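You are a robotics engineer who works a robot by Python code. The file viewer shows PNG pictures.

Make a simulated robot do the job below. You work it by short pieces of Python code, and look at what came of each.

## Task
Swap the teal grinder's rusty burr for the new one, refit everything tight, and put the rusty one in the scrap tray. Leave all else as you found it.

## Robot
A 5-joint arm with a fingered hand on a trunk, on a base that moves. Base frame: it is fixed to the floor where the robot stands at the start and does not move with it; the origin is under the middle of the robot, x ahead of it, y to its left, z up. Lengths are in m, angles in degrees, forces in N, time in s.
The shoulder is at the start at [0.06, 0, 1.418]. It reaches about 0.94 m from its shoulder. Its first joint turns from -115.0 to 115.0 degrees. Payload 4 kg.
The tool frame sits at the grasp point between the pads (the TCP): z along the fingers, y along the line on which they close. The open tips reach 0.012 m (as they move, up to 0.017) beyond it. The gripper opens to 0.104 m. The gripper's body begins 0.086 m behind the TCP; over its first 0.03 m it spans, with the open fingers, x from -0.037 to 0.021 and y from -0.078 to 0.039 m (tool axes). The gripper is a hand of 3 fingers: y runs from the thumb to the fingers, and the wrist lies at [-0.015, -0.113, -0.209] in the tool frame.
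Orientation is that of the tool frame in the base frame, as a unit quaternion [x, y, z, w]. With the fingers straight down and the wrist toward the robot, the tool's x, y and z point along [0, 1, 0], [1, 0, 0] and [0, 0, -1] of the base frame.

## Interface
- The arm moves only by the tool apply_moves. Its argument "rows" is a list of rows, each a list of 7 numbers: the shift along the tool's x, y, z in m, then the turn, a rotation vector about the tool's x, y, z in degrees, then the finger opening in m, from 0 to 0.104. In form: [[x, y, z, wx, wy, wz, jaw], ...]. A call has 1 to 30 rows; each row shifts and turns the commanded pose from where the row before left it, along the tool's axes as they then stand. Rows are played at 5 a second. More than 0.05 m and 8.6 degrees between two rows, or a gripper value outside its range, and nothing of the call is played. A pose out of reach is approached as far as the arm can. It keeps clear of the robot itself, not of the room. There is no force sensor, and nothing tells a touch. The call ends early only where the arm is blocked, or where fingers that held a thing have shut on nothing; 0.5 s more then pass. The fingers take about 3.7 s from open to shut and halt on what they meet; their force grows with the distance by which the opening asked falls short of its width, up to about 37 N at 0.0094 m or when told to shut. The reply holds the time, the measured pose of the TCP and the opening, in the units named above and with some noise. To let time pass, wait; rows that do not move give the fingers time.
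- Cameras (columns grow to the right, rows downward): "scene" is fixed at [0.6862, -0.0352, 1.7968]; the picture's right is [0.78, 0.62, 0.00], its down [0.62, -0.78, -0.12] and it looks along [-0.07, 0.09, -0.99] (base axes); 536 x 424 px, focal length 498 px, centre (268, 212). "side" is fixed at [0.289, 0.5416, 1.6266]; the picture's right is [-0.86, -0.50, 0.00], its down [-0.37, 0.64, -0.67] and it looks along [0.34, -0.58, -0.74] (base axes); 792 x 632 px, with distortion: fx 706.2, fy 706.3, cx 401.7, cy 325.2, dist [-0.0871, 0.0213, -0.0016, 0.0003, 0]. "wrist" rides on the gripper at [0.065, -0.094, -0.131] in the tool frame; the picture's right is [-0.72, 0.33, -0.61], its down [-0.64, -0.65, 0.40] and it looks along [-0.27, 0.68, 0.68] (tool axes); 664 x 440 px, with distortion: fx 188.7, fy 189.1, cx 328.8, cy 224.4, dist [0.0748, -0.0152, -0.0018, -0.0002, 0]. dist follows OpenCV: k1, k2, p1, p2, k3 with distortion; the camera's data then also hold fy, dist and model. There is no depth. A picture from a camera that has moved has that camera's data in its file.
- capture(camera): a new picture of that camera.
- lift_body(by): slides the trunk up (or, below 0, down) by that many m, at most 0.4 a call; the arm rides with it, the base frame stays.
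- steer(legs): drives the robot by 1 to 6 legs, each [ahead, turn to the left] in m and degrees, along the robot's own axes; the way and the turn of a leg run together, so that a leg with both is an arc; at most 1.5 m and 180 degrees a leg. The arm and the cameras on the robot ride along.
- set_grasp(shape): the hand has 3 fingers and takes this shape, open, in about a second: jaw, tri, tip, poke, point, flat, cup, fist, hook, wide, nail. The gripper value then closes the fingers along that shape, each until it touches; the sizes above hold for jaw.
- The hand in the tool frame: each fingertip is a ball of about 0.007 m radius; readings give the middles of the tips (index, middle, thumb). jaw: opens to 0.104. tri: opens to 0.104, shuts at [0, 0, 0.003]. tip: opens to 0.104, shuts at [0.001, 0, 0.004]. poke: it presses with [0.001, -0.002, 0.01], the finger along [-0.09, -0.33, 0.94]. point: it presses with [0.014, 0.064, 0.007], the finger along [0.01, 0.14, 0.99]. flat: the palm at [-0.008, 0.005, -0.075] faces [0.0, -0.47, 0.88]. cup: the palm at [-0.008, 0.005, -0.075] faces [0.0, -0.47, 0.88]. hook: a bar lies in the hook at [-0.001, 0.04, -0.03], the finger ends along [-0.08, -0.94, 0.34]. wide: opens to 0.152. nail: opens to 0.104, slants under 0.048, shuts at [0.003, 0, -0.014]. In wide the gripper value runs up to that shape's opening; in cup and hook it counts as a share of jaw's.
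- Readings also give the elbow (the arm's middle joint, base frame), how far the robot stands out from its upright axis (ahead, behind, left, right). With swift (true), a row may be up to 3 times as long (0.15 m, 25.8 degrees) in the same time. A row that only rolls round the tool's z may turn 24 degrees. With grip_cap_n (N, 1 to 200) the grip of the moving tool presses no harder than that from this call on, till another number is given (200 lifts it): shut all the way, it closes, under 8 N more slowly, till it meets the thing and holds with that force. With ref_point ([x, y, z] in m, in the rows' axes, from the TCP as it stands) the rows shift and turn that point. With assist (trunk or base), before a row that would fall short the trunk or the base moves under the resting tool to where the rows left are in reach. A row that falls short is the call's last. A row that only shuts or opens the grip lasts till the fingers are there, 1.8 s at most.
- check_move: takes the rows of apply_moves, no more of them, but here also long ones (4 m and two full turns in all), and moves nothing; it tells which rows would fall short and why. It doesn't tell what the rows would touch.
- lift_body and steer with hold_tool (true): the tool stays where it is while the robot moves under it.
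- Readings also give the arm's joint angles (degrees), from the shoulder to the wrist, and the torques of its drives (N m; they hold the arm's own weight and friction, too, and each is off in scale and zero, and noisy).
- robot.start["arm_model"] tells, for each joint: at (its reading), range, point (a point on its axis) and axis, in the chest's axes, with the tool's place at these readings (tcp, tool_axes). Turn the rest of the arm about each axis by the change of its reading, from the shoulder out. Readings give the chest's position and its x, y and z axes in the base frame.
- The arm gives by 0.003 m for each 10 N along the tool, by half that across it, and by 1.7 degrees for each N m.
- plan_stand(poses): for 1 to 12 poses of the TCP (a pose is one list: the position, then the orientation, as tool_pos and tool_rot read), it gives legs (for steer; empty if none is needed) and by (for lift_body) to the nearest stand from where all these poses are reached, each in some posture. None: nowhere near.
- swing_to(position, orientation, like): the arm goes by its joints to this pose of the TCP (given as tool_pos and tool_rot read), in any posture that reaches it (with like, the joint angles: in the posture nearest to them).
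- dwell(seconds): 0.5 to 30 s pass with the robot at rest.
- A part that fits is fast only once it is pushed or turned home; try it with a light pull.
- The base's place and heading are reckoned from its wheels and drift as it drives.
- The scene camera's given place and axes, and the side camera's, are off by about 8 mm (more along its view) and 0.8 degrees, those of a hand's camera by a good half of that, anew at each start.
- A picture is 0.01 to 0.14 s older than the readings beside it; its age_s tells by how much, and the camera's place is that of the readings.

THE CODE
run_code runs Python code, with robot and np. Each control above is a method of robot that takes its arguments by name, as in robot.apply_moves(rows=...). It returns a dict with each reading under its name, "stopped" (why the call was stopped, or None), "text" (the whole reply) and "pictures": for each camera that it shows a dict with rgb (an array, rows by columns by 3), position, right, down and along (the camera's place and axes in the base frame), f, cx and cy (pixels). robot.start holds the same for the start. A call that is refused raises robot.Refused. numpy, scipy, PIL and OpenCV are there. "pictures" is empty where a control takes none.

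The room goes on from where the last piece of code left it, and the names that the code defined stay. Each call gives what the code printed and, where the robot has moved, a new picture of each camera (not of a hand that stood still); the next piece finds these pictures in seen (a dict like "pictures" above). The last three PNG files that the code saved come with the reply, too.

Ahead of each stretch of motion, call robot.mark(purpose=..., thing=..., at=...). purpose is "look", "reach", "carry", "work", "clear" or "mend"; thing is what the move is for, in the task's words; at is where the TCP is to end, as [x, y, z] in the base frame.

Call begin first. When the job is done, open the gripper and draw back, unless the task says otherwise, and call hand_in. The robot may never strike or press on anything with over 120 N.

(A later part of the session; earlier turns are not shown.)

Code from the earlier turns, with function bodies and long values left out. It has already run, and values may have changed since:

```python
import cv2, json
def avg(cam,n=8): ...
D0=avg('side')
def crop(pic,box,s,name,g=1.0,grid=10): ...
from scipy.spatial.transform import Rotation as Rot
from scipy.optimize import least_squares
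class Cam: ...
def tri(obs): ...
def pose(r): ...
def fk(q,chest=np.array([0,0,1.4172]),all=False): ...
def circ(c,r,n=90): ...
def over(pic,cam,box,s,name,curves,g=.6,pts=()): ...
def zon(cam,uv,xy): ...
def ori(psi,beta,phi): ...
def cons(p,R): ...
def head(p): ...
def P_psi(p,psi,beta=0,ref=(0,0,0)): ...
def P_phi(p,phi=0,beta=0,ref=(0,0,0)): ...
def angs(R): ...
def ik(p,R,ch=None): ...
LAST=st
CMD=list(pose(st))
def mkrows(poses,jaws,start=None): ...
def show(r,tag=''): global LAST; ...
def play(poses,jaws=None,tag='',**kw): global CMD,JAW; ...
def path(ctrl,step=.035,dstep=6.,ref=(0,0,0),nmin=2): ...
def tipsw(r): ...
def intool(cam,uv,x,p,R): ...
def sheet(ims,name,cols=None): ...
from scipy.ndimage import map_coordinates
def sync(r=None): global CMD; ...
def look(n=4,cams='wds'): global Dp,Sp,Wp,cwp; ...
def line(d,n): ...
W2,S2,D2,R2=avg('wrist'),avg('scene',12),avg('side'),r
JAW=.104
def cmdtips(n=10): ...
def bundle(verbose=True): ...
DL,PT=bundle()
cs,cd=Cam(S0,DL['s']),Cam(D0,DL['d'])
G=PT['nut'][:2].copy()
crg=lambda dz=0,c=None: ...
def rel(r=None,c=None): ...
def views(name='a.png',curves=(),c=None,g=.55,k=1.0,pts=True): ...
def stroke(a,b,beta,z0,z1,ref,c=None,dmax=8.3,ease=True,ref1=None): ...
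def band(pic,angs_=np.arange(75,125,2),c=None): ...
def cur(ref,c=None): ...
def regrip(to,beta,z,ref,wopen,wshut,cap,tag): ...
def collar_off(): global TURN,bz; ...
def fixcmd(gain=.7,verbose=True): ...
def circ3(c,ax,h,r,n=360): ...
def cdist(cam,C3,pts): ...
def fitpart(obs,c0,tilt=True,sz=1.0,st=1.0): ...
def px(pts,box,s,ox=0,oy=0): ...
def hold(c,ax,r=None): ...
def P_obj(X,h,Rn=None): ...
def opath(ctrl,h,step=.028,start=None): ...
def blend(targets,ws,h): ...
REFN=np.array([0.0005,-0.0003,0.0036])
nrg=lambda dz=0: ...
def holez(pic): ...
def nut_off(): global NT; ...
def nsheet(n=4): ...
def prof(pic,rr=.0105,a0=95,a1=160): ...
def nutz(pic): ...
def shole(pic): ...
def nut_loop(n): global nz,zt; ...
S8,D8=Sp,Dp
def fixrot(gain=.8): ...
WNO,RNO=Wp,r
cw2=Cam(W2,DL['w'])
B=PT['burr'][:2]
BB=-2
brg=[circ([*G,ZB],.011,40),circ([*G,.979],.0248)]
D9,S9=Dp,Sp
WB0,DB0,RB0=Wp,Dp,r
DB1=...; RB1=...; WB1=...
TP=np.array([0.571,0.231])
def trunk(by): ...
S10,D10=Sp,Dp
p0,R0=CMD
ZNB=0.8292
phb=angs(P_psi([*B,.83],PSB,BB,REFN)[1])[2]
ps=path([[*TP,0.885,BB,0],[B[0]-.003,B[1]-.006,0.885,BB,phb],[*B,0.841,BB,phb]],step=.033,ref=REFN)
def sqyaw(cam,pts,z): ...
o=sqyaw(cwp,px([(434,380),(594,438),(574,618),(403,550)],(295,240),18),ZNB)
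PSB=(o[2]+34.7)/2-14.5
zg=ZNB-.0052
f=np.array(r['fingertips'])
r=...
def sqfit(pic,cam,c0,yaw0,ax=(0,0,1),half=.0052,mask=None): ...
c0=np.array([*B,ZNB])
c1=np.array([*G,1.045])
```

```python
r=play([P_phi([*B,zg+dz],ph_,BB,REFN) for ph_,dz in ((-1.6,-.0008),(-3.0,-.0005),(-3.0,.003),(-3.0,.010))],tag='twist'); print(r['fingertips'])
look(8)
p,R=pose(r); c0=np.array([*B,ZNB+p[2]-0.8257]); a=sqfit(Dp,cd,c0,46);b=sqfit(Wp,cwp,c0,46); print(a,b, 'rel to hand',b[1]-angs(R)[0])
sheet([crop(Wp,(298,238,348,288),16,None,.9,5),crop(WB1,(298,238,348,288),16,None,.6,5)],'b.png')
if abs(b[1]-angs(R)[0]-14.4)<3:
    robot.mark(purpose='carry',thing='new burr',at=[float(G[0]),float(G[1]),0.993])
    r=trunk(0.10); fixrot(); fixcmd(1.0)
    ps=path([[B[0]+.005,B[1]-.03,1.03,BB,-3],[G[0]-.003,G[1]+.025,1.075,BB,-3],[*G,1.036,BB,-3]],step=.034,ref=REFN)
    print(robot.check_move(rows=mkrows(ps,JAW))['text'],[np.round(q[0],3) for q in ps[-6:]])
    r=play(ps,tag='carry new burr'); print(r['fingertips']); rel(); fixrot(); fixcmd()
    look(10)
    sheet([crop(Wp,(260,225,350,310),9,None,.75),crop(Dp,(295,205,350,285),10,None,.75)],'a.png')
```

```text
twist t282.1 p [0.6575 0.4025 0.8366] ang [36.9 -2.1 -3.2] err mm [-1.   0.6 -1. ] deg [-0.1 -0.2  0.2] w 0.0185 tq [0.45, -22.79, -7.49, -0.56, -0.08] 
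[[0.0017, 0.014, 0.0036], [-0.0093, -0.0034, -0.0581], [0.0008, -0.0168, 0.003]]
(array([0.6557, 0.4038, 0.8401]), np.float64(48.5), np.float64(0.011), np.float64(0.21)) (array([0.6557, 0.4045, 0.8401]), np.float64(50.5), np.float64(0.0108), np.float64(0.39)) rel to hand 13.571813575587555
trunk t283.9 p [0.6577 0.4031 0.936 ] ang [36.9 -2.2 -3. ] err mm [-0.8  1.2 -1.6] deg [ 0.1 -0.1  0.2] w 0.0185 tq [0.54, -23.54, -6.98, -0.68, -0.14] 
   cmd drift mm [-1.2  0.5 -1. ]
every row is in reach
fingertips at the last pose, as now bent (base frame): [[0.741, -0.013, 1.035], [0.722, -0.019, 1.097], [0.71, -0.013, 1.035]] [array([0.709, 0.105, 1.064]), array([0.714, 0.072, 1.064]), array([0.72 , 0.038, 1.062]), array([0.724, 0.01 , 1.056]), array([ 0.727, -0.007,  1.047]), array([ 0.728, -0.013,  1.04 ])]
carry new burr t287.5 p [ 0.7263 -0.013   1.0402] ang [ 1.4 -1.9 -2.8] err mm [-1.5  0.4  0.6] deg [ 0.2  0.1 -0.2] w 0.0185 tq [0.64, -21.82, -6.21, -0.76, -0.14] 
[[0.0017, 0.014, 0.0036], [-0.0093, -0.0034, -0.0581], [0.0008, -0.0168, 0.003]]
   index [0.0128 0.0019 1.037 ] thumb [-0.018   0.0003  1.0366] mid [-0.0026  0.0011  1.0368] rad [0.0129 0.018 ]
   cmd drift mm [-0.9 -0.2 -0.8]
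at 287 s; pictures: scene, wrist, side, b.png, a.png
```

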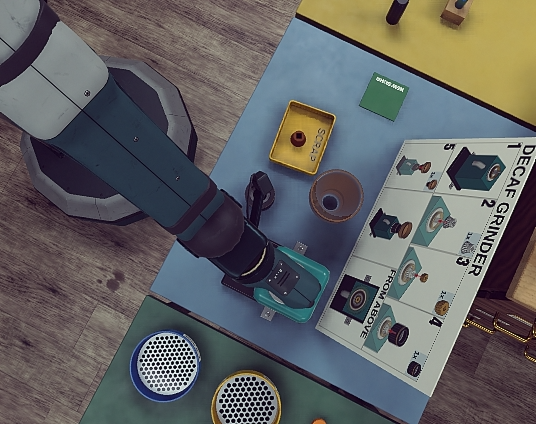

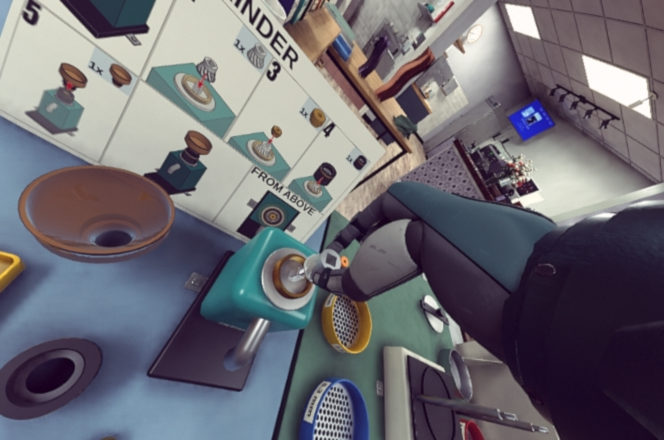

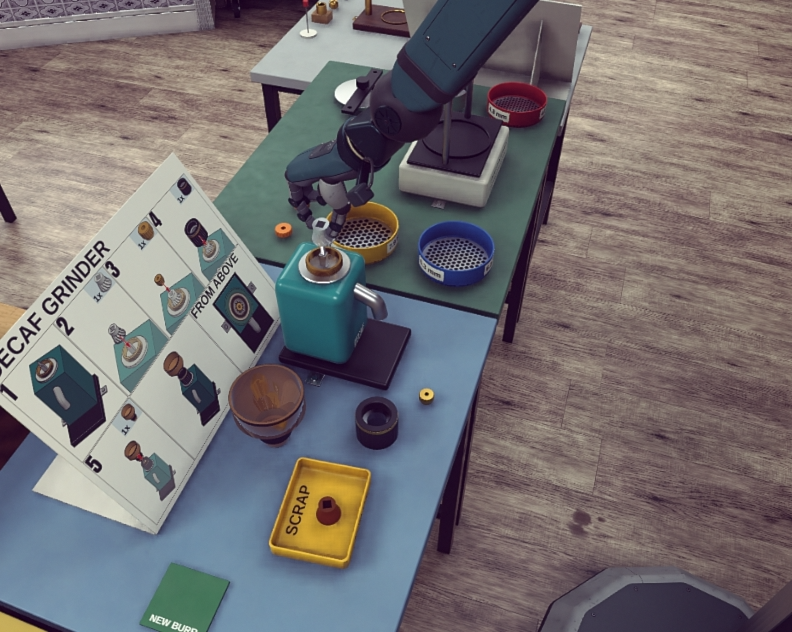

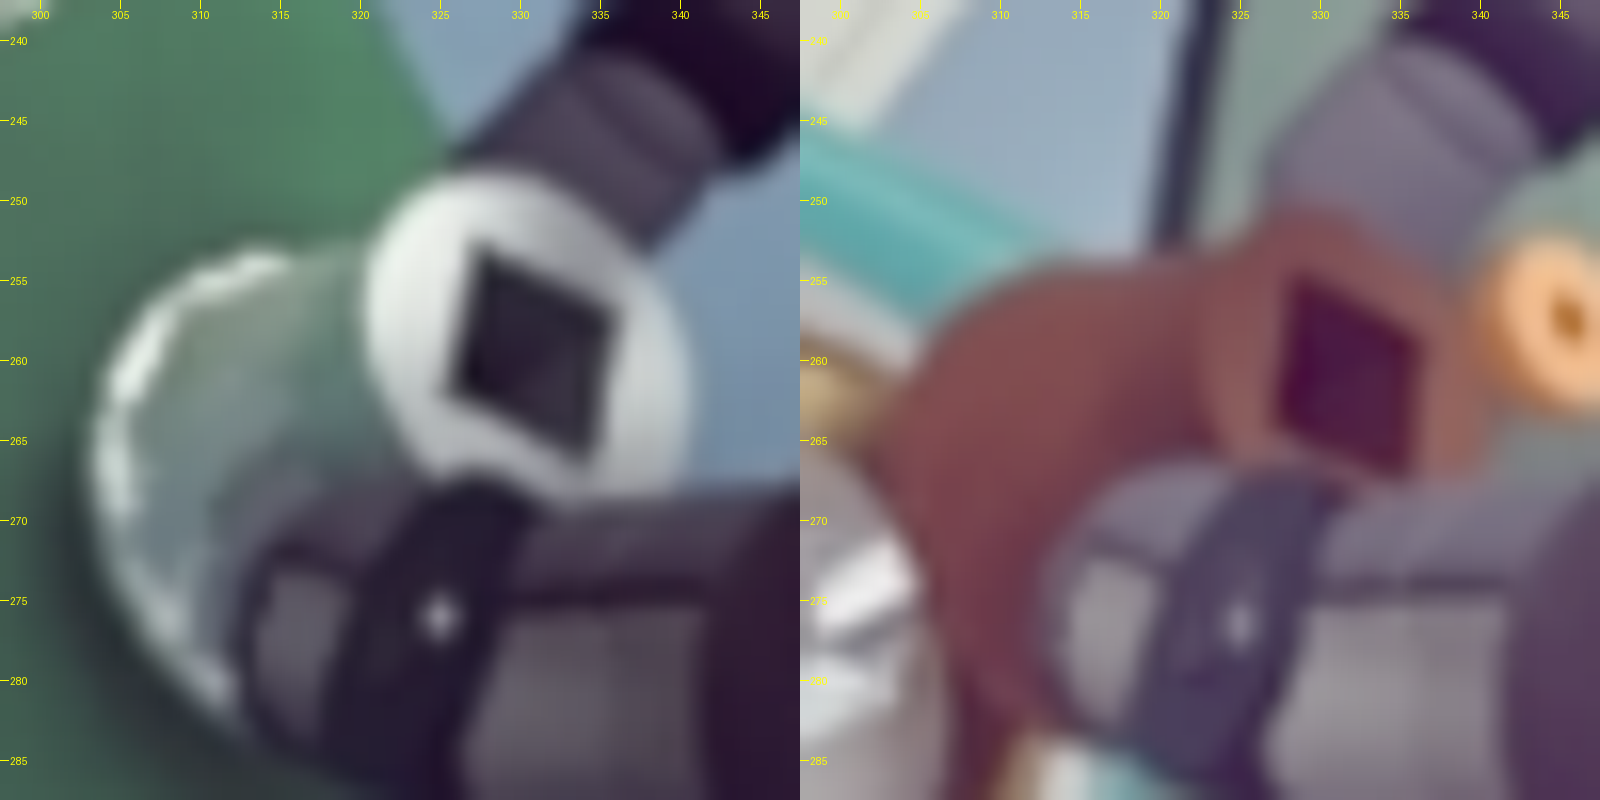

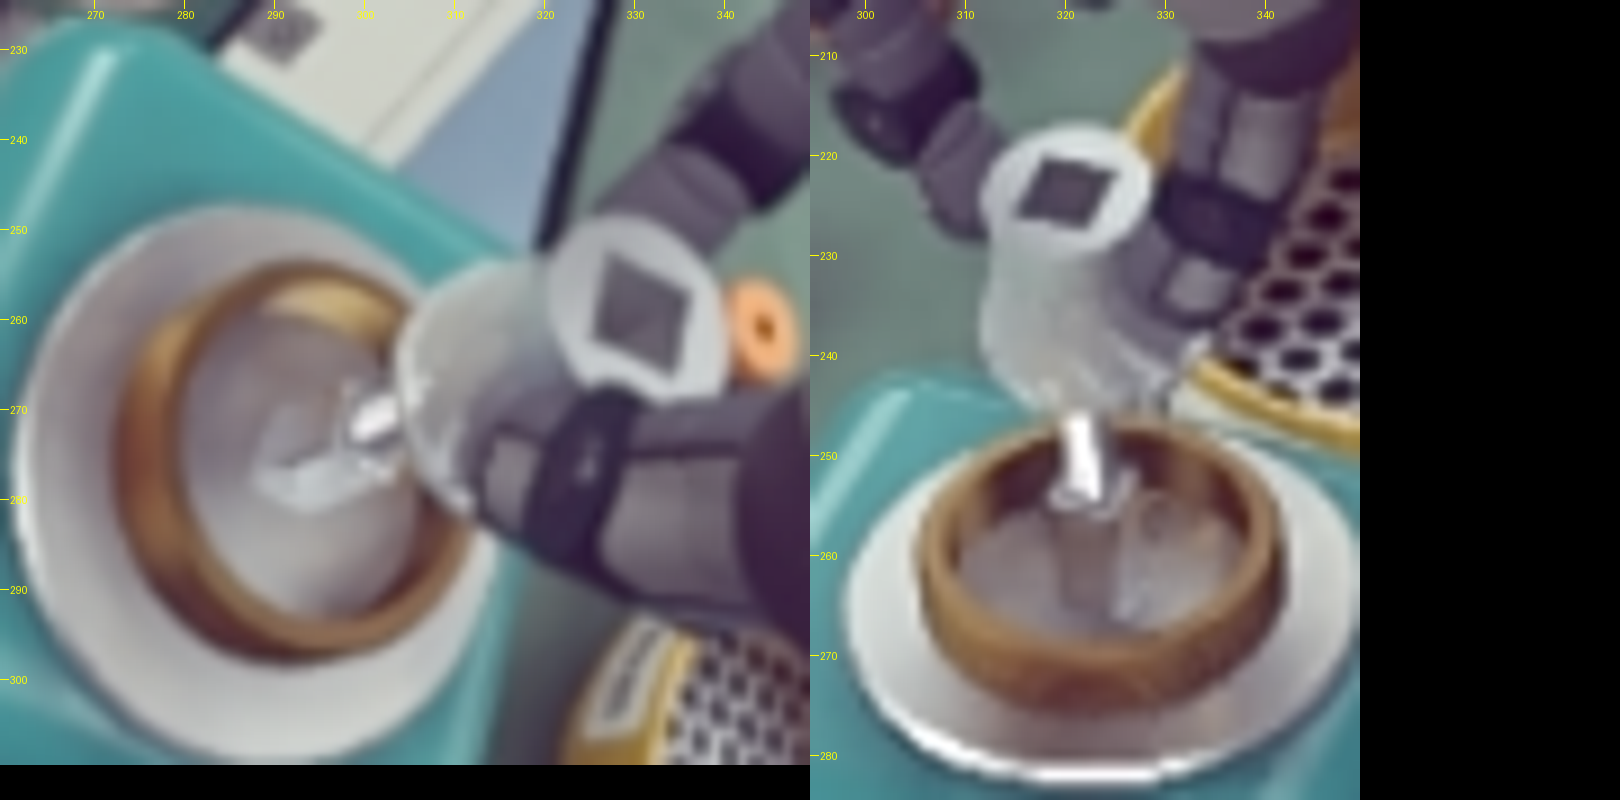

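```python
def edgefit(views_,c0,R0,prior,iters=5,rng=2.5):
    "views_: (pic,cam,curves); curves: arrays of points in the part's frame. Returns the part's pose."
    x=np.zeros(6); IM=[cv2.GaussianBlur(np.sqrt(v[0]['rgb'].astype(float)),(0,0),.6) for v in views_]
    def T(x): return c0+x[:3],Rot.from_rotvec(x[3:]).as_matrix()@R0
    for it in range(iters):
        c,R=T(x); M=[]
        for (pic,cam,curves),im in zip(views_,IM):
            for cv in curves:
                uv=cam.proj(c+cv@R.T); t=np.gradient(uv,axis=0); t/=np.linalg.norm(t,axis=1)[:,None]; n=np.c_[-t[:,1],t[:,0]]
                ds=np.linspace(-1,1,41)*(rng if it<2 else 1.6); Q=uv[:,None]+ds[None,:,None]*n[:,None]
                v=np.stack([map_coordinates(im[...,k],[Q[...,1],Q[...,0]],order=3,prefilter=False) for k in range(3)],-1)
                d=np.linalg.norm(np.gradient(v,axis=1),axis=2); w=np.clip(d-.7*d.max(1)[:,None],0,None)+1e-12; off=(w*ds).sum(1)/w.sum(1)
                M.append((cam,cv,uv+off[:,None]*n,n))
        def res(x):
            c,R=T(x); return np.r_[np.concatenate([((cam.proj(c+cv@R.T)-q)*n).sum(1) for cam,cv,q,n in M])/.5,prior(c,R)]
        o=least_squares(res,x,x_scale=[1e-3]*3+[.03]*3,loss='cauchy',f_scale=1.0); x=o.x
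    return (*T(x),round(float(np.median(np.abs(o.fun))*.5),2))
def arc(h,r_,a0,a1,n=None):
    a=np.radians(np.linspace(a0,a1,n or max(4,int(abs(a1-a0)*r_*12)))); return np.c_[r_*np.cos(a),r_*np.sin(a),h+0*a]
def sqedges(yaw,half=.00525):
    out=[]
    for k in range(4):
        a=np.radians(yaw+90*k); n=np.array([np.cos(a),np.sin(a),0]); t=np.array([-n[1],n[0],0]); out.append(half*n+np.outer(np.linspace(-.0035,.0035,7),t))
    return out
def burrfit(W,D,r,yaw,side=True):
    p,R=pose(r); ps_=angs(R)[0]; piv=p+R@np.array([0.0008,-0.0010,0.0034]); cw_=Cam(W,DL['w'])
    V=[(W,cw_,sqedges(yaw)+[arc(0,.011,ps_-110,ps_+150),arc(-.0245,.016,ps_+60,ps_+165)])]
    if side: V.append((D,cd,sqedges(yaw)+[arc(0,.011,-110,150),arc(-.0245,.016,45,110)]))
    c,Rb,e=edgefit(V,piv+[0,0,.0066],np.eye(3),lambda c,Rb:(c-.0066*Rb[:,2]-piv)/.0008)
    y=Rb@[np.cos(np.radians(yaw)),np.sin(np.radians(yaw)),0]
    print('top',c,'axis',Rb[:,2],'bottom',c-.026*Rb[:,2],'yaw',round(np.degrees(np.arctan2(y[1],y[0])),1),'res',e)
    return c,Rb,[[c+cv@Rb.T for cv in v[2]] for v in V]
WB2,DB2,RB2=Wp,Dp,r
c,Rb,cv=burrfit(Wp,Dp,r,13); burrfit(Wp,Dp,r,13,False)
print('rusty ref'); c_,Rb_,cv_=burrfit(WB1,DB1,RB1,12); burrfit(WB1,DB1,RB1,12,False)
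sheet([over(Wp,cwp,(298,238,348,288),12,None,cv[0],g=.8),over(Dp,cd,(300,210,340,250),15,None,cv[1],g=.8),over(WB1,Cam(WB1,DL['w']),(298,238,348,288),12,None,cv_[0]),over(DB1,cd,(300,210,340,250),15,None,cv_[1])],'a.png',2)
HB=hold(c,Rb[:,2]); q=P_obj([*G,1.04],HB); print(HB,angs(q[1]))
```

```text
top [ 0.728  -0.0133  1.0405] axis [0.0233 0.1491 0.9885] bottom [ 0.7274 -0.0171  1.0148] yaw 11.2 res 0.41
top [ 0.7252 -0.0115  1.0442] axis [0.0091 0.1677 0.9858] bottom [ 0.725  -0.0159  1.0186] yaw 11.1 res 0.12
rusty ref
top [ 0.7303 -0.0161  1.0409] axis [ 0.0946 -0.036   0.9949] bottom [ 0.7278 -0.0151  1.015 ] yaw 12.8 res 0.3
top [ 0.7261 -0.0133  1.0464] axis [0.0803 0.0058 0.9968] bottom [ 0.724  -0.0135  1.0205] yaw 11.4 res 0.15
{'c': array([-0.0003,  0.0017, -0.0002]), 'a': array([ 0.1005,  0.06  , -0.9931])} [-9.8869 -3.4374  5.7762]
at 287 s; pictures: a.png
```

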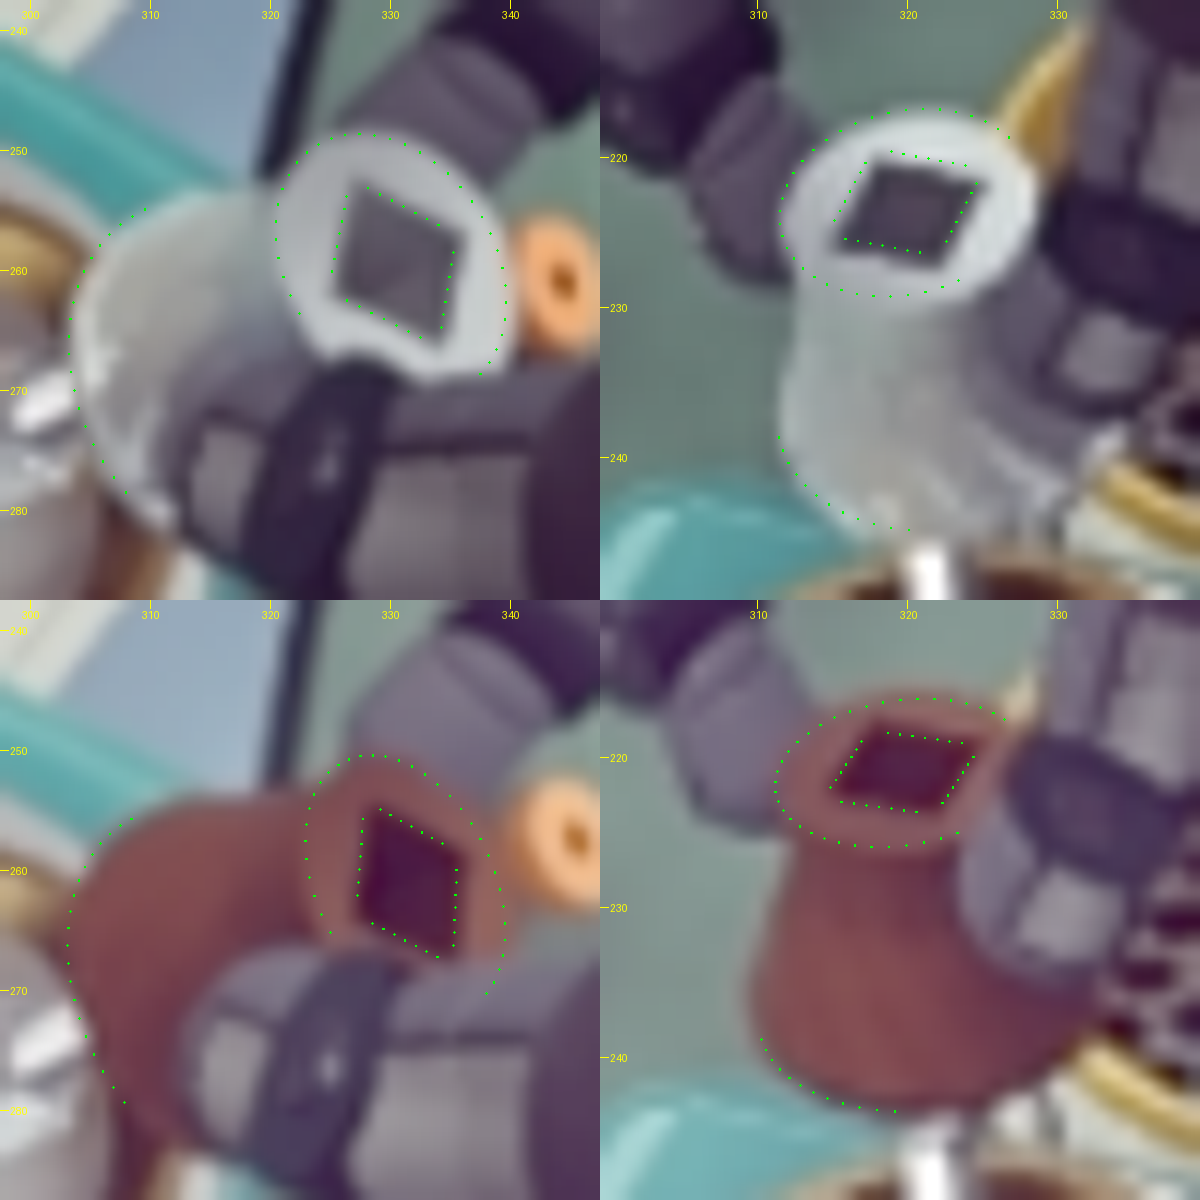

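```python
def zprior(z0,s=.0002): return lambda c,Rb:np.r_[[(c[2]-z0)/s]*6]
def ringfit(W,a0=40,a1=190):
    cw_=Cam(W,DL['w']); V=[(W,cw_,[arc(0,.036,a0-30,a1+20,40)])]
    c,Rb,e=edgefit(V,np.array([*G,.9665]),np.eye(3),lambda c,Rb:np.r_[[(c[2]-.9665)/1e-4]*10,np.tile(Rot.from_matrix(Rb).as_rotvec()/1e-3,10)])
    return c[:2]-G,e
def burr2(W,D,r,yaw,h=.0066):
    p,R=pose(r); ps_=angs(R)[0]; piv=p+R@np.array([0.0008,-0.0010,0.0034]); cw_=Cam(W,DL['w']); out=[]
    for V in ([(W,cw_,sqedges(yaw)+[arc(0,.011,ps_-110,ps_+150),arc(-.0245,.016,ps_+60,ps_+165)])],[(D,cd,sqedges(yaw)+[arc(0,.011,-110,150),arc(-.0245,.016,40,105)])]):
        c,Rb,e=edgefit(V,piv+[0,0,h],np.eye(3),zprior(piv[2]+h)); y=Rb@[np.cos(np.radians(yaw)),np.sin(np.radians(yaw)),0]
        print('  top-G',np.round((c[:2]-G)*1e3,1),round(c[2],4),'axis',np.round(Rb[:2,2],3),'bottom-G',np.round(((c-.026*Rb[:,2])[:2]-G)*1e3,1),'yaw',round(np.degrees(np.arctan2(y[1],y[0])),1),'res',e); out.append((c,Rb))
    print('  ring offset in wrist view mm',np.round(ringfit(W)[0]*1e3,1),'pivot-G',np.round((piv[:2]-G)*1e3,1))
    return out
o=burr2(WB2,DB2,RB2,12); print('rusty lifted'); burr2(WB1,DB1,RB1,12,.0048); print('rusty seated ring',ringfit(WB0))
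print(CMD[0]-pose(LAST)[0])
```

```text
top-G [-1.7  1. ] 1.0433 axis [0.005 0.165] bottom-G [-1.8 -3.3] yaw 11.2 res 0.11
  top-G [-2.8  3.6] 1.0433 axis [-0.001  0.172] bottom-G [-2.8 -0.9] yaw 10.2 res 0.1
  ring offset in wrist view mm [ 2.  -0.7] pivot-G [-2.2  0.7]
rusty lifted
  top-G [-0.2 -1.2] 1.0447 axis [ 0.084 -0.005] bottom-G [-2.4 -1.1] yaw 11.8 res 0.14
  top-G [0.4 0.7] 1.0447 axis [ 0.279 -0.148] bottom-G [-6.9  4.5] yaw 19.9 res 0.41
  ring offset in wrist view mm [ 0.8 -0.4] pivot-G [0.  1.5]
rusty seated ring (array([ 0.0026, -0.0007]), 0.01)
[ 0.0009 -0.0005 -0.0011]
at 287 s; pictures: none, as the robot has not moved
```

```python
p0,R0=CMD
d=np.array([.0018,.0023,0])
r=play([(p0+d*w-[0,0,dz],R0) for w,dz in ((.6,.002),(1,.006),(1,.011),(1,.016),(1,.020),(1,.022))],tag='over stud'); print(r['fingertips']); rel()
look(10); o=burr2(Wp,Dp,r,12)
sheet([crop(Wp,(275,230,355,300),10,None,.75),crop(Dp,(295,220,350,285),11,None,.75)],'a.png')
```

```text
over stud t289.0 p [ 0.7294 -0.0106  1.0171] ang [ 1.5 -1.9 -2.8] err mm [0.4 0.6 0. ] deg [0. 0. 0.] w 0.0185 tq [0.48, -21.88, -6.54, -0.73, -0.12] 
[[0.0017, 0.014, 0.0036], [-0.0093, -0.0034, -0.0581], [0.0008, -0.0168, 0.003]]
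   index [0.0159 0.0043 1.0139] thumb [-0.0149  0.0027  1.0135] mid [0.0005 0.0035 1.0137] rad [0.0164 0.0151]
  top-G [1.  3.3] 1.0202 axis [0.001 0.158] bottom-G [ 1.  -0.8] yaw 11.6 res 0.14
  top-G [1.1 3.9] 1.0202 axis [0.034 0.149] bottom-G [0.2 0. ] yaw 10.6 res 0.15
  ring offset in wrist view mm [ 1.3 -0.2] pivot-G [0.9 3.1]
at 289 s; pictures: scene, wrist, side, a.png
```

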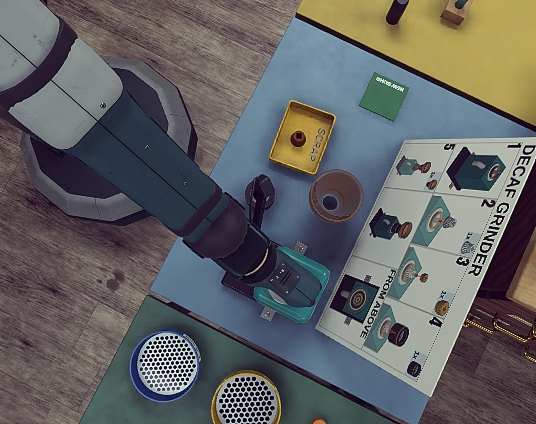

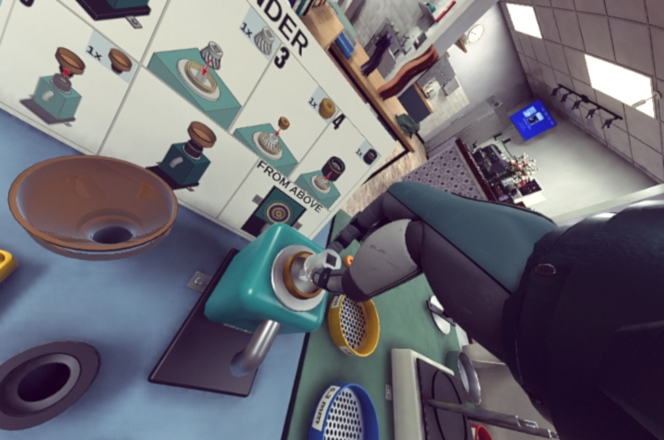

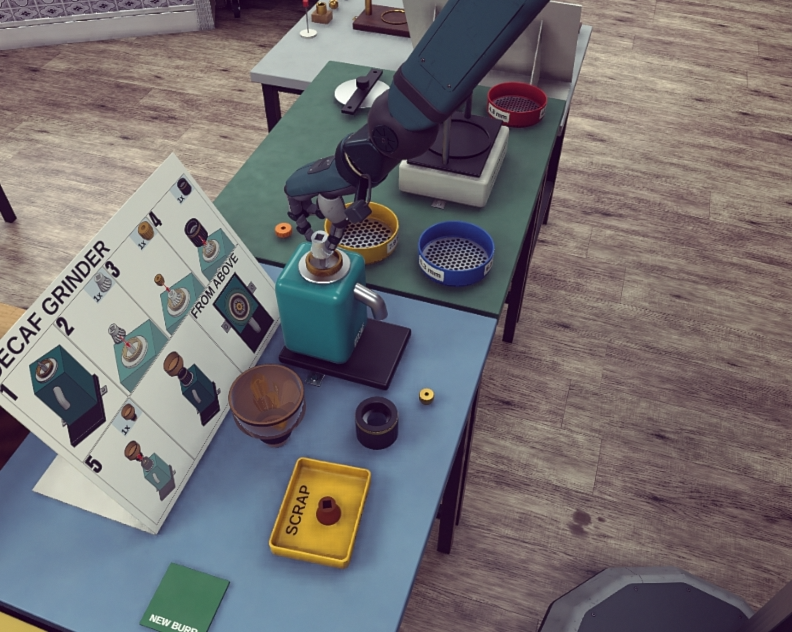

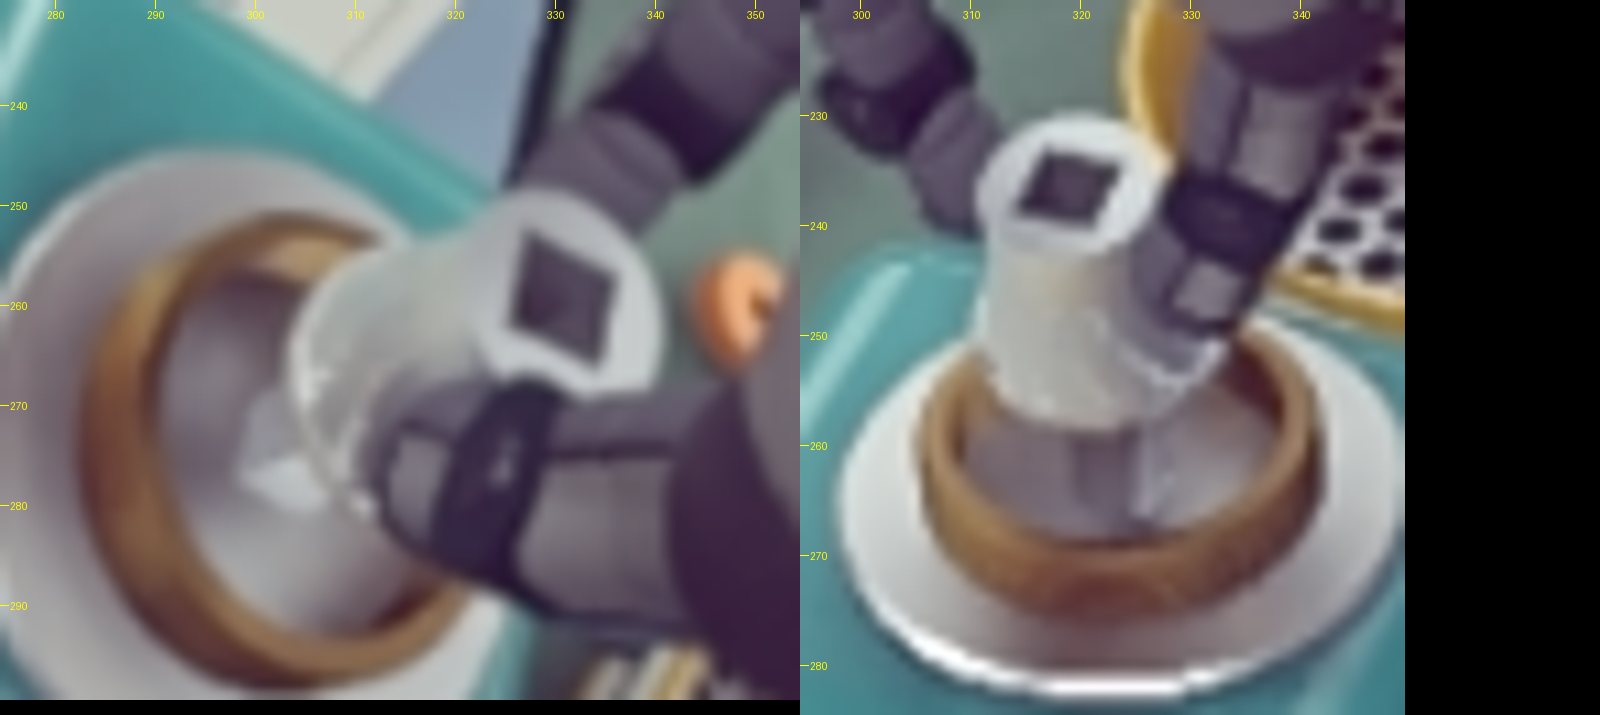

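```python
p0,R0=CMD
r=play([(p0+np.array(d)*1e-3,R0) for d in ((-.3,0,-2),(-.4,-.2,-4),(-.5,-1.0,-5.5),(-.6,-2.0,-7))],tag='enter'); print(r['fingertips']); rel()
look(8); o=burr2(Wp,Dp,r,12)
free=r['joint torques'][1]<-20.3 and pose(r)[0][2]-CMD[0][2]<.002
if free:
    p0,R0=CMD
    r=play([(p0+np.array(d)*1e-3,R0) for d in ((0,-.6,-3),(0,-1,-7),(0,-1,-11),(0,-1,-14.5),(0,-1,-16.5),(0,-1,-17.7))],tag='home'); print(r['fingertips']); rel()
    look(8)
sheet([over(Wp,cwp,(275,230,355,300),10,None,brg[:1],.75),over(Dp,cd,(295,220,350,285),11,None,brg[:1],.75)],'a.png')
```

```text
enter t290.3 p [ 0.728  -0.0123  1.0096] ang [ 1.3 -2.1 -2.8] err mm [-0.4  0.9 -0.5] deg [ 0.  -0.1 -0.1] w 0.0185 tq [0.71, -21.42, -5.43, -0.46, -0.14] 
[[0.0017, 0.014, 0.0036], [-0.0093, -0.0034, -0.0581], [0.0028, -0.0171, 0.0021]]
   index [0.0145 0.0026 1.0064] thumb [-0.0167  0.003   1.0067] mid [-0.0011  0.0028  1.0066] rad [0.0147 0.017 ]
  top-G [1.4 2.4] 1.0128 axis [0.016 0.087] bottom-G [1.  0.1] yaw 8.7 res 0.15
  top-G [-0.6  3.2] 1.0127 axis [0.005 0.077] bottom-G [-0.7  1.2] yaw 8.9 res 0.13
  ring offset in wrist view mm [ 2.9 -0. ] pivot-G [-0.5  1.4]
home t291.7 p [ 0.7282 -0.013   0.9931] ang [ 1.3 -1.8 -2.9] err mm [-0.2  1.2  0.7] deg [-0.   0.1 -0.1] w 0.0171 tq [0.56, -21.7, -5.79, -0.55, -0.13] 
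[[0.0017, 0.014, 0.0036], [-0.0093, -0.0034, -0.0581], [0.0007, -0.0168, 0.0027]]
   index [0.0147 0.0019 0.9899] thumb [-0.0161  0.0002  0.9898] mid [-0.0007  0.0011  0.9899] rad [0.0148 0.0161]
at 292 s; pictures: scene, wrist, side, a.png
```

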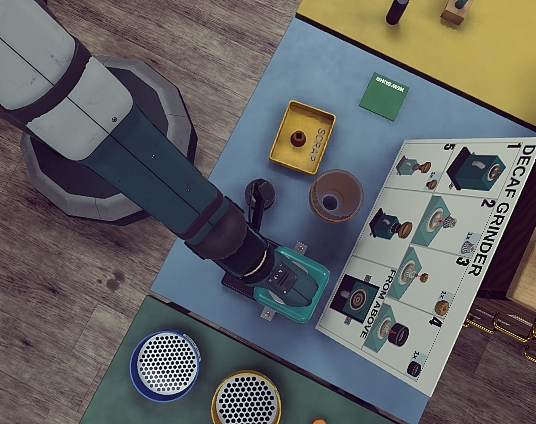

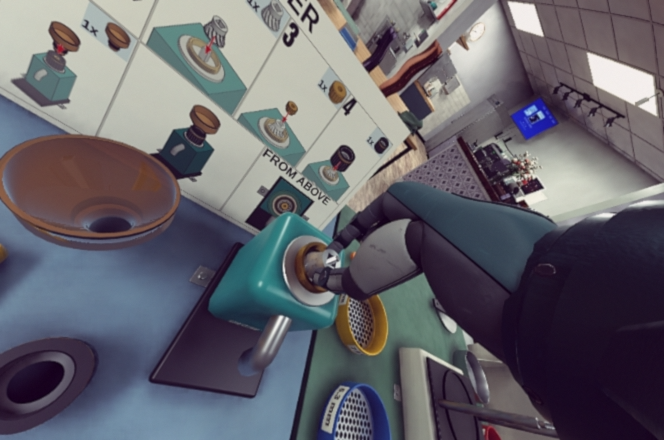

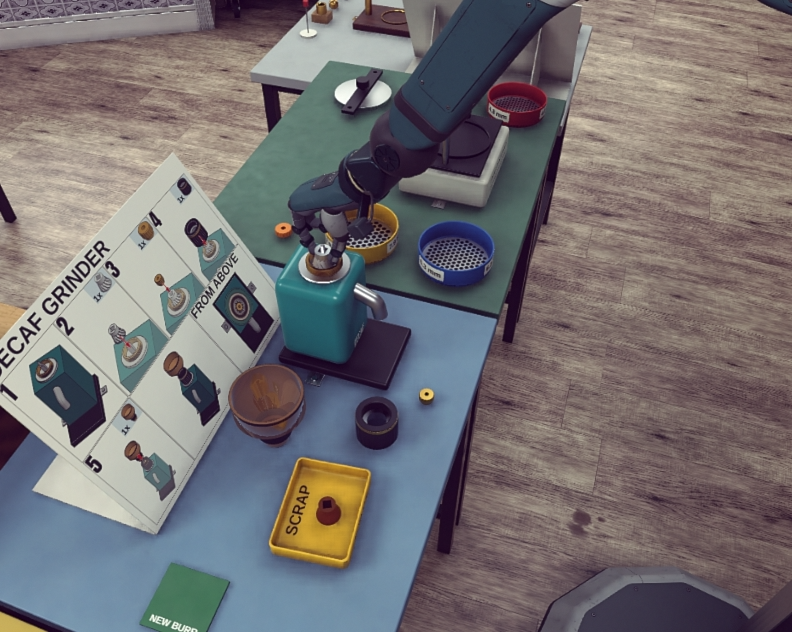

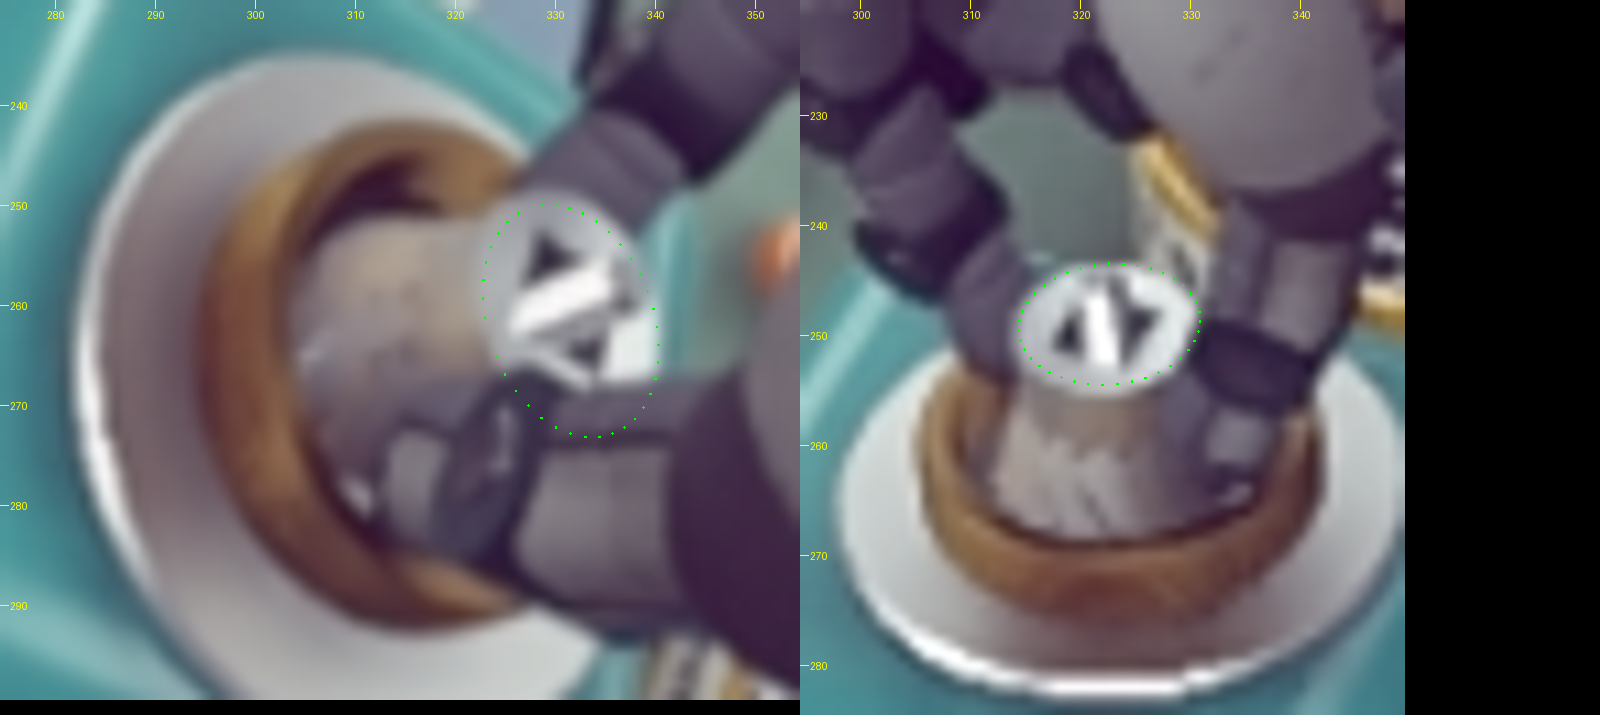

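```python
r=play(line([0,0,-.0018],2),tag='press')
robot.mark(purpose='clear',thing='new burr',at=[float(G[0]),float(G[1]),1.03])
r=play([CMD],.033,'open'); fixcmd()
def darkc(pic,u,v,h=3):
    g=pic['rgb'].astype(float)[...,1]; u,v=int(round(u)),int(round(v)); sub=g[v-h:v+h+1,u-h:u+h+1]; w=np.clip(np.percentile(sub,65)-sub-5,0,None); yy,xx=np.mgrid[v-h:v+h+1,u-h:u+h+1]
    return np.array([(w*xx).sum()/w.sum(),(w*yy).sum()/w.sum()])
cno=Cam(WNO,DL['w'])
ob=[(cd,darkc(D9,426,393.5)),(cs,darkc(S10,220.5,216.5,2)),(cno,darkc(WNO,331.5,262,4))]
X,e=tri(ob); print([o[1] for o in ob],X,e)
NP=X[:2].copy(); ZNT=X[2]
assert np.linalg.norm(NP-[.552,.008])<.005
robot.mark(purpose='reach',thing='burr nut of the teal grinder',at=[*map(float,NP),0.814])
ps=path([[*G,1.04,BB,-2],[0.60,0.002,1.035,BB,0],[*NP,0.93,BB,0],[*NP,0.826,BB,0]],step=.036,ref=REFN)
print(robot.check_move(rows=mkrows(ps,JAW))['text'],[np.round(q[0],3) for q in ps[:9]])
r=play(ps,.036,'hover nut'); rel(c=NP); fixrot(); fixcmd()
look(10); S11,D11=Sp,Dp
views(c=[*NP,.815],k=.6,curves=[circ([*NP,ZNT],.0105,40)],g=.8)
sheet([crop(S11,(268,262,308,302),15,None,.8,5),crop(D11,(303,234,343,274),15,None,.8,5),crop(D8,(303,234,343,274),15,None,.8,5)],'b.png')
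```

```text
press t292.3 p [ 0.7279 -0.0134  0.992 ] ang [ 1.3 -2.  -2.9] err mm [-0.5  0.8  1.4] deg [-0.  -0.1 -0.2] w 0.0171 tq [0.32, -19.63, -4.45, -0.1, -0.15] 
open t293.8 p [ 0.7309 -0.0137  0.9934] ang [ 1.4 -2.2 -2.9] err mm [2.5 0.5 2.8] deg [-0.1 -0.3 -0.1] w 0.0323 tq [1.41, -16.58, -1.58, 1.57, -0.3] 
   cmd drift mm [ 0.1 -0.8 -0.5]
[array([426.1782, 393.5605]), array([220.2289, 217.0129]), array([331.2072, 261.7186])] [0.5526 0.0067 0.8147] [array([ 0. , -0.2]), array([ 0.1, -0.1]), array([-0.2,  0.1])]
every row is in reach
fingertips at the last pose, as now bent (base frame): [[0.577, 0.006, 0.827], [0.547, -0.002, 0.878], [0.532, 0.007, 0.826]] [array([ 0.727, -0.014,  1.004]), array([ 0.715, -0.012,  1.027]), array([ 0.685, -0.009,  1.04 ]), array([ 0.652, -0.005,  1.04 ]), array([ 0.62 , -0.001,  1.032]), array([0.594, 0.002, 1.012]), array([0.576, 0.004, 0.984]), array([0.565, 0.005, 0.953]), array([0.559, 0.006, 0.92 ])]
hover nut t296.8 p [0.5513 0.0077 0.8314] ang [-0.8 -1.9  0. ] err mm [-1.4  1.5  1.8] deg [0.  0.1 0.2] w 0.0367 tq [0.63, -18.27, -2.52, -0.65, -0.11] 
   index [0.0238 0.0007 0.828 ] thumb [-0.0272  0.0015  0.828 ] mid [-0.0017  0.0011  0.828 ] rad [0.0239 0.0272]
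   cmd drift mm [-0.4 -0.1 -0. ]
at 297 s; pictures: scene, wrist, side, a.png, b.png
```

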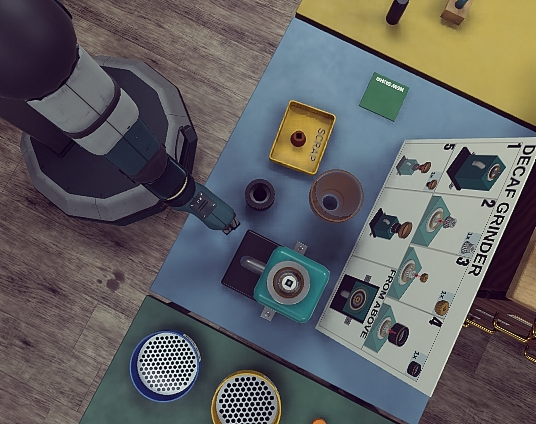

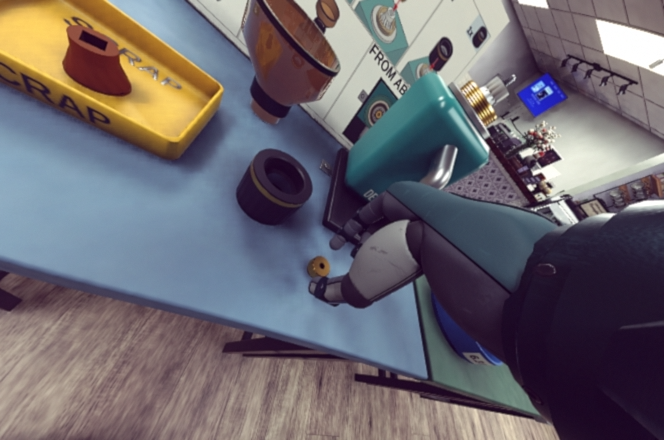

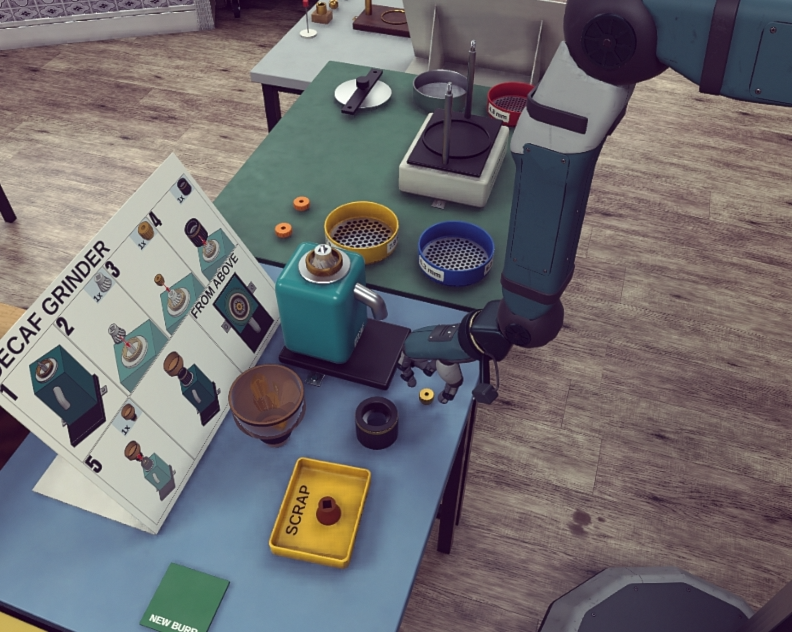

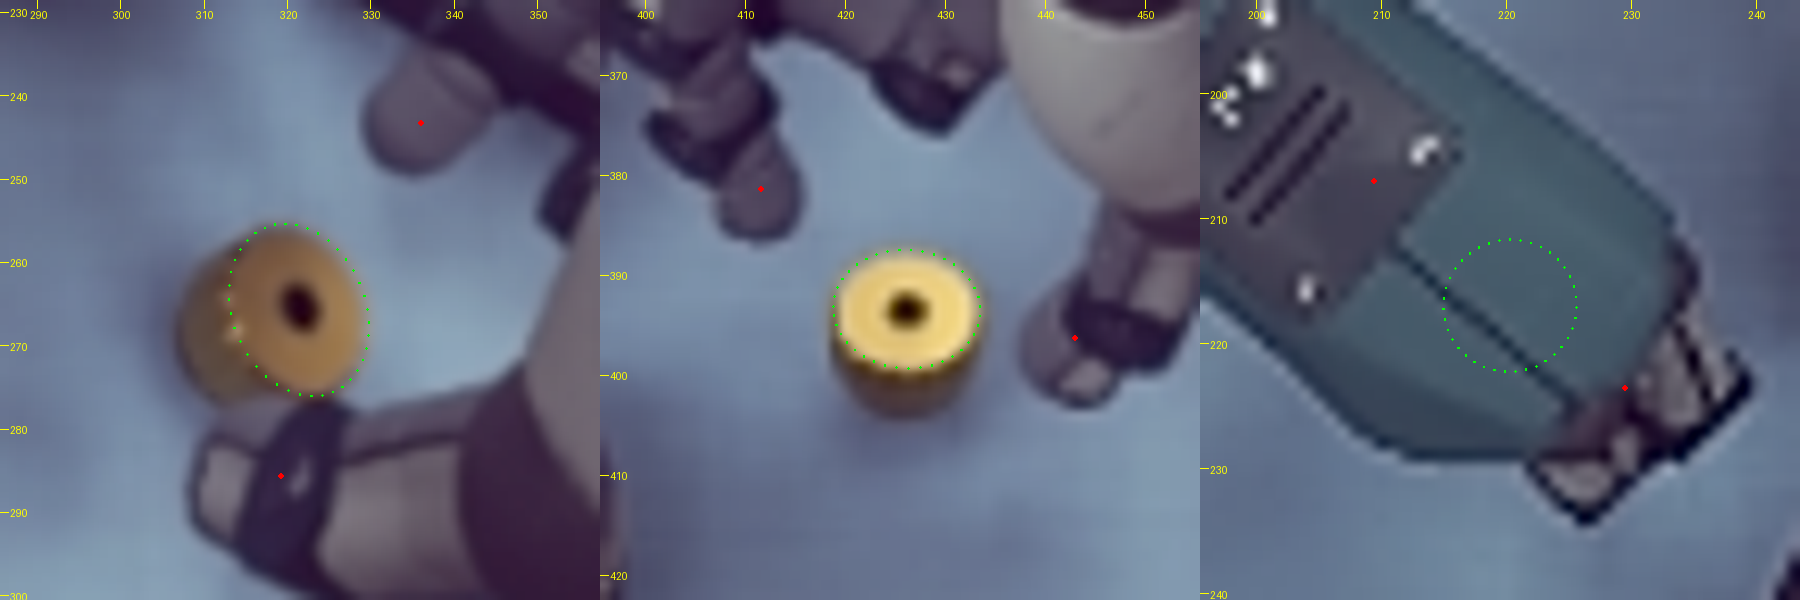

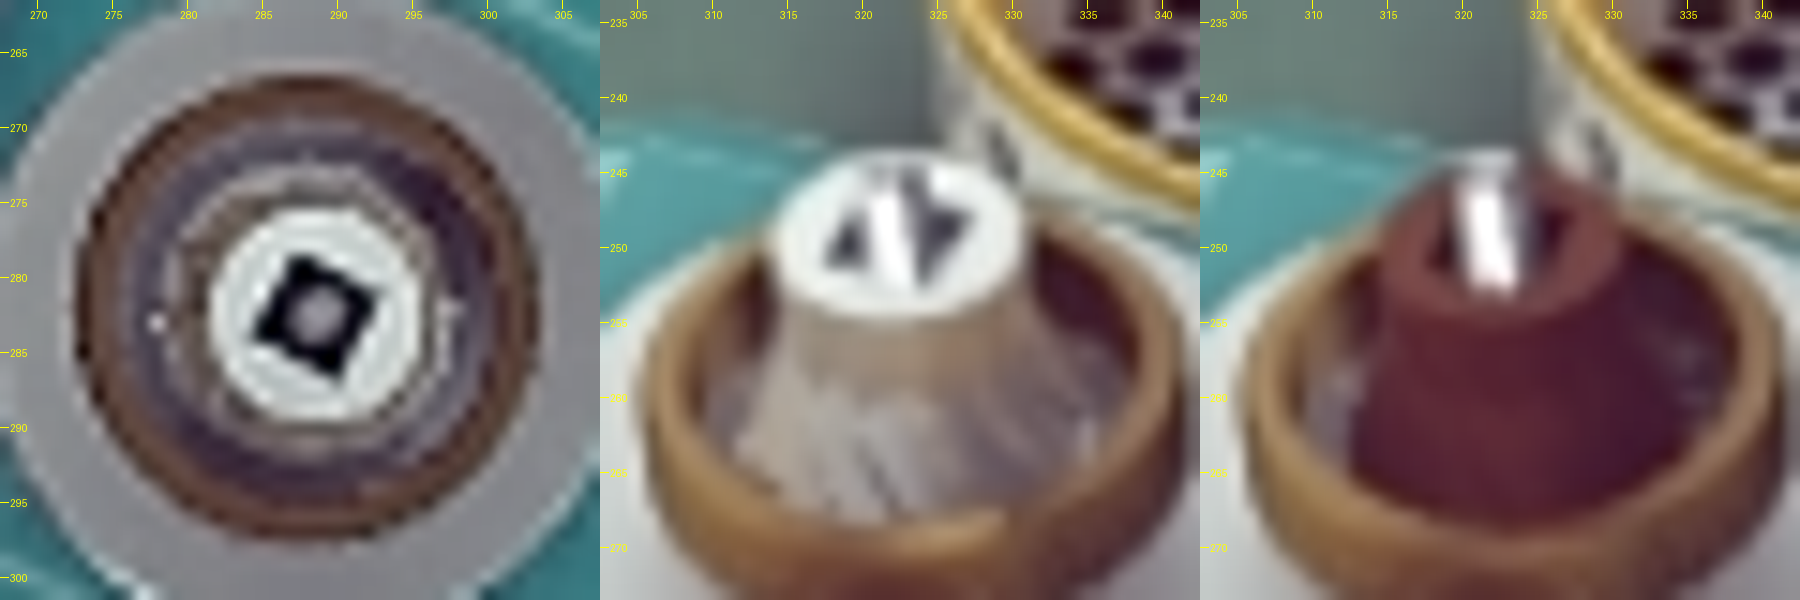

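```python
c_=NP+[.0008,-.0005]
r=play([P_phi([*c_,z],0,BB,REFN) for z in (.820,.8145,.8112,.8098)],[.034,.031,.029,.029],'down'); rel(c=NP)
r=play([CMD],.012,'grip',grip_cap_n=9); print(r['fingertips']); rel(c=NP)
look(8); WG2,RG2=Wp,r
robot.mark(purpose='carry',thing='burr nut of the teal grinder',at=[float(G[0]),float(G[1]),1.012])
p0,R0=CMD
r=play([(p0+[0,0,d],R0) for d in (.003,.009,.017)],tag='lift nut'); print(r['fingertips']); rel(c=NP)
look(8)
sheet([crop(WG2,(303,238,353,288),14,None,.7,5),crop(Wp,(303,238,353,288),14,None,.7,5)],'a.png')
```

```text
down t298.0 p [0.5539 0.0071 0.8134] ang [-1.  -2.2 -0.1] err mm [ 0.4  1.4 -0. ] deg [-0.1 -0.2  0.1] w 0.0286 tq [0.6, -18.57, -2.4, -0.65, -0.11] 
   index [0.0228 0.0001 0.8103] thumb [-0.0202  0.0004  0.8096] mid [0.0013 0.0002 0.8099] rad [0.0228 0.0202]
grip t299.1 p [0.5539 0.0071 0.8133] ang [-1.  -2.2 -0.1] err mm [ 0.4  1.4 -0.1] deg [-0.1 -0.2  0.1] w 0.016 tq [0.54, -18.48, -2.49, -0.66, -0.09] 
[[0.0007, 0.0153, 0.0042], [-0.0095, -0.0033, -0.0523], [0.0006, -0.0148, 0.0032]]
   index [0.0168 0.0009 0.8097] thumb [-0.0133  0.0013  0.8095] mid [0.0017 0.0011 0.8096] rad [0.0168 0.0134]
lift nut t300.1 p [0.5534 0.0066 0.8295] ang [-1.  -2.2 -0.1] err mm [-0.1  0.9 -0.9] deg [-0.1 -0.2  0.1] w 0.0163 tq [0.37, -18.65, -2.73, -0.55, -0.1] 
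[[0.0007, 0.0153, 0.0042], [-0.0085, -0.0015, -0.0592], [0.0006, -0.0148, 0.0032]]
   index [0.0163 0.0004 0.8259] thumb [-0.0138  0.0008  0.8257] mid [0.0012 0.0006 0.8258] rad [0.0163 0.0139]
at 300 s; pictures: scene, wrist, side, a.png
```

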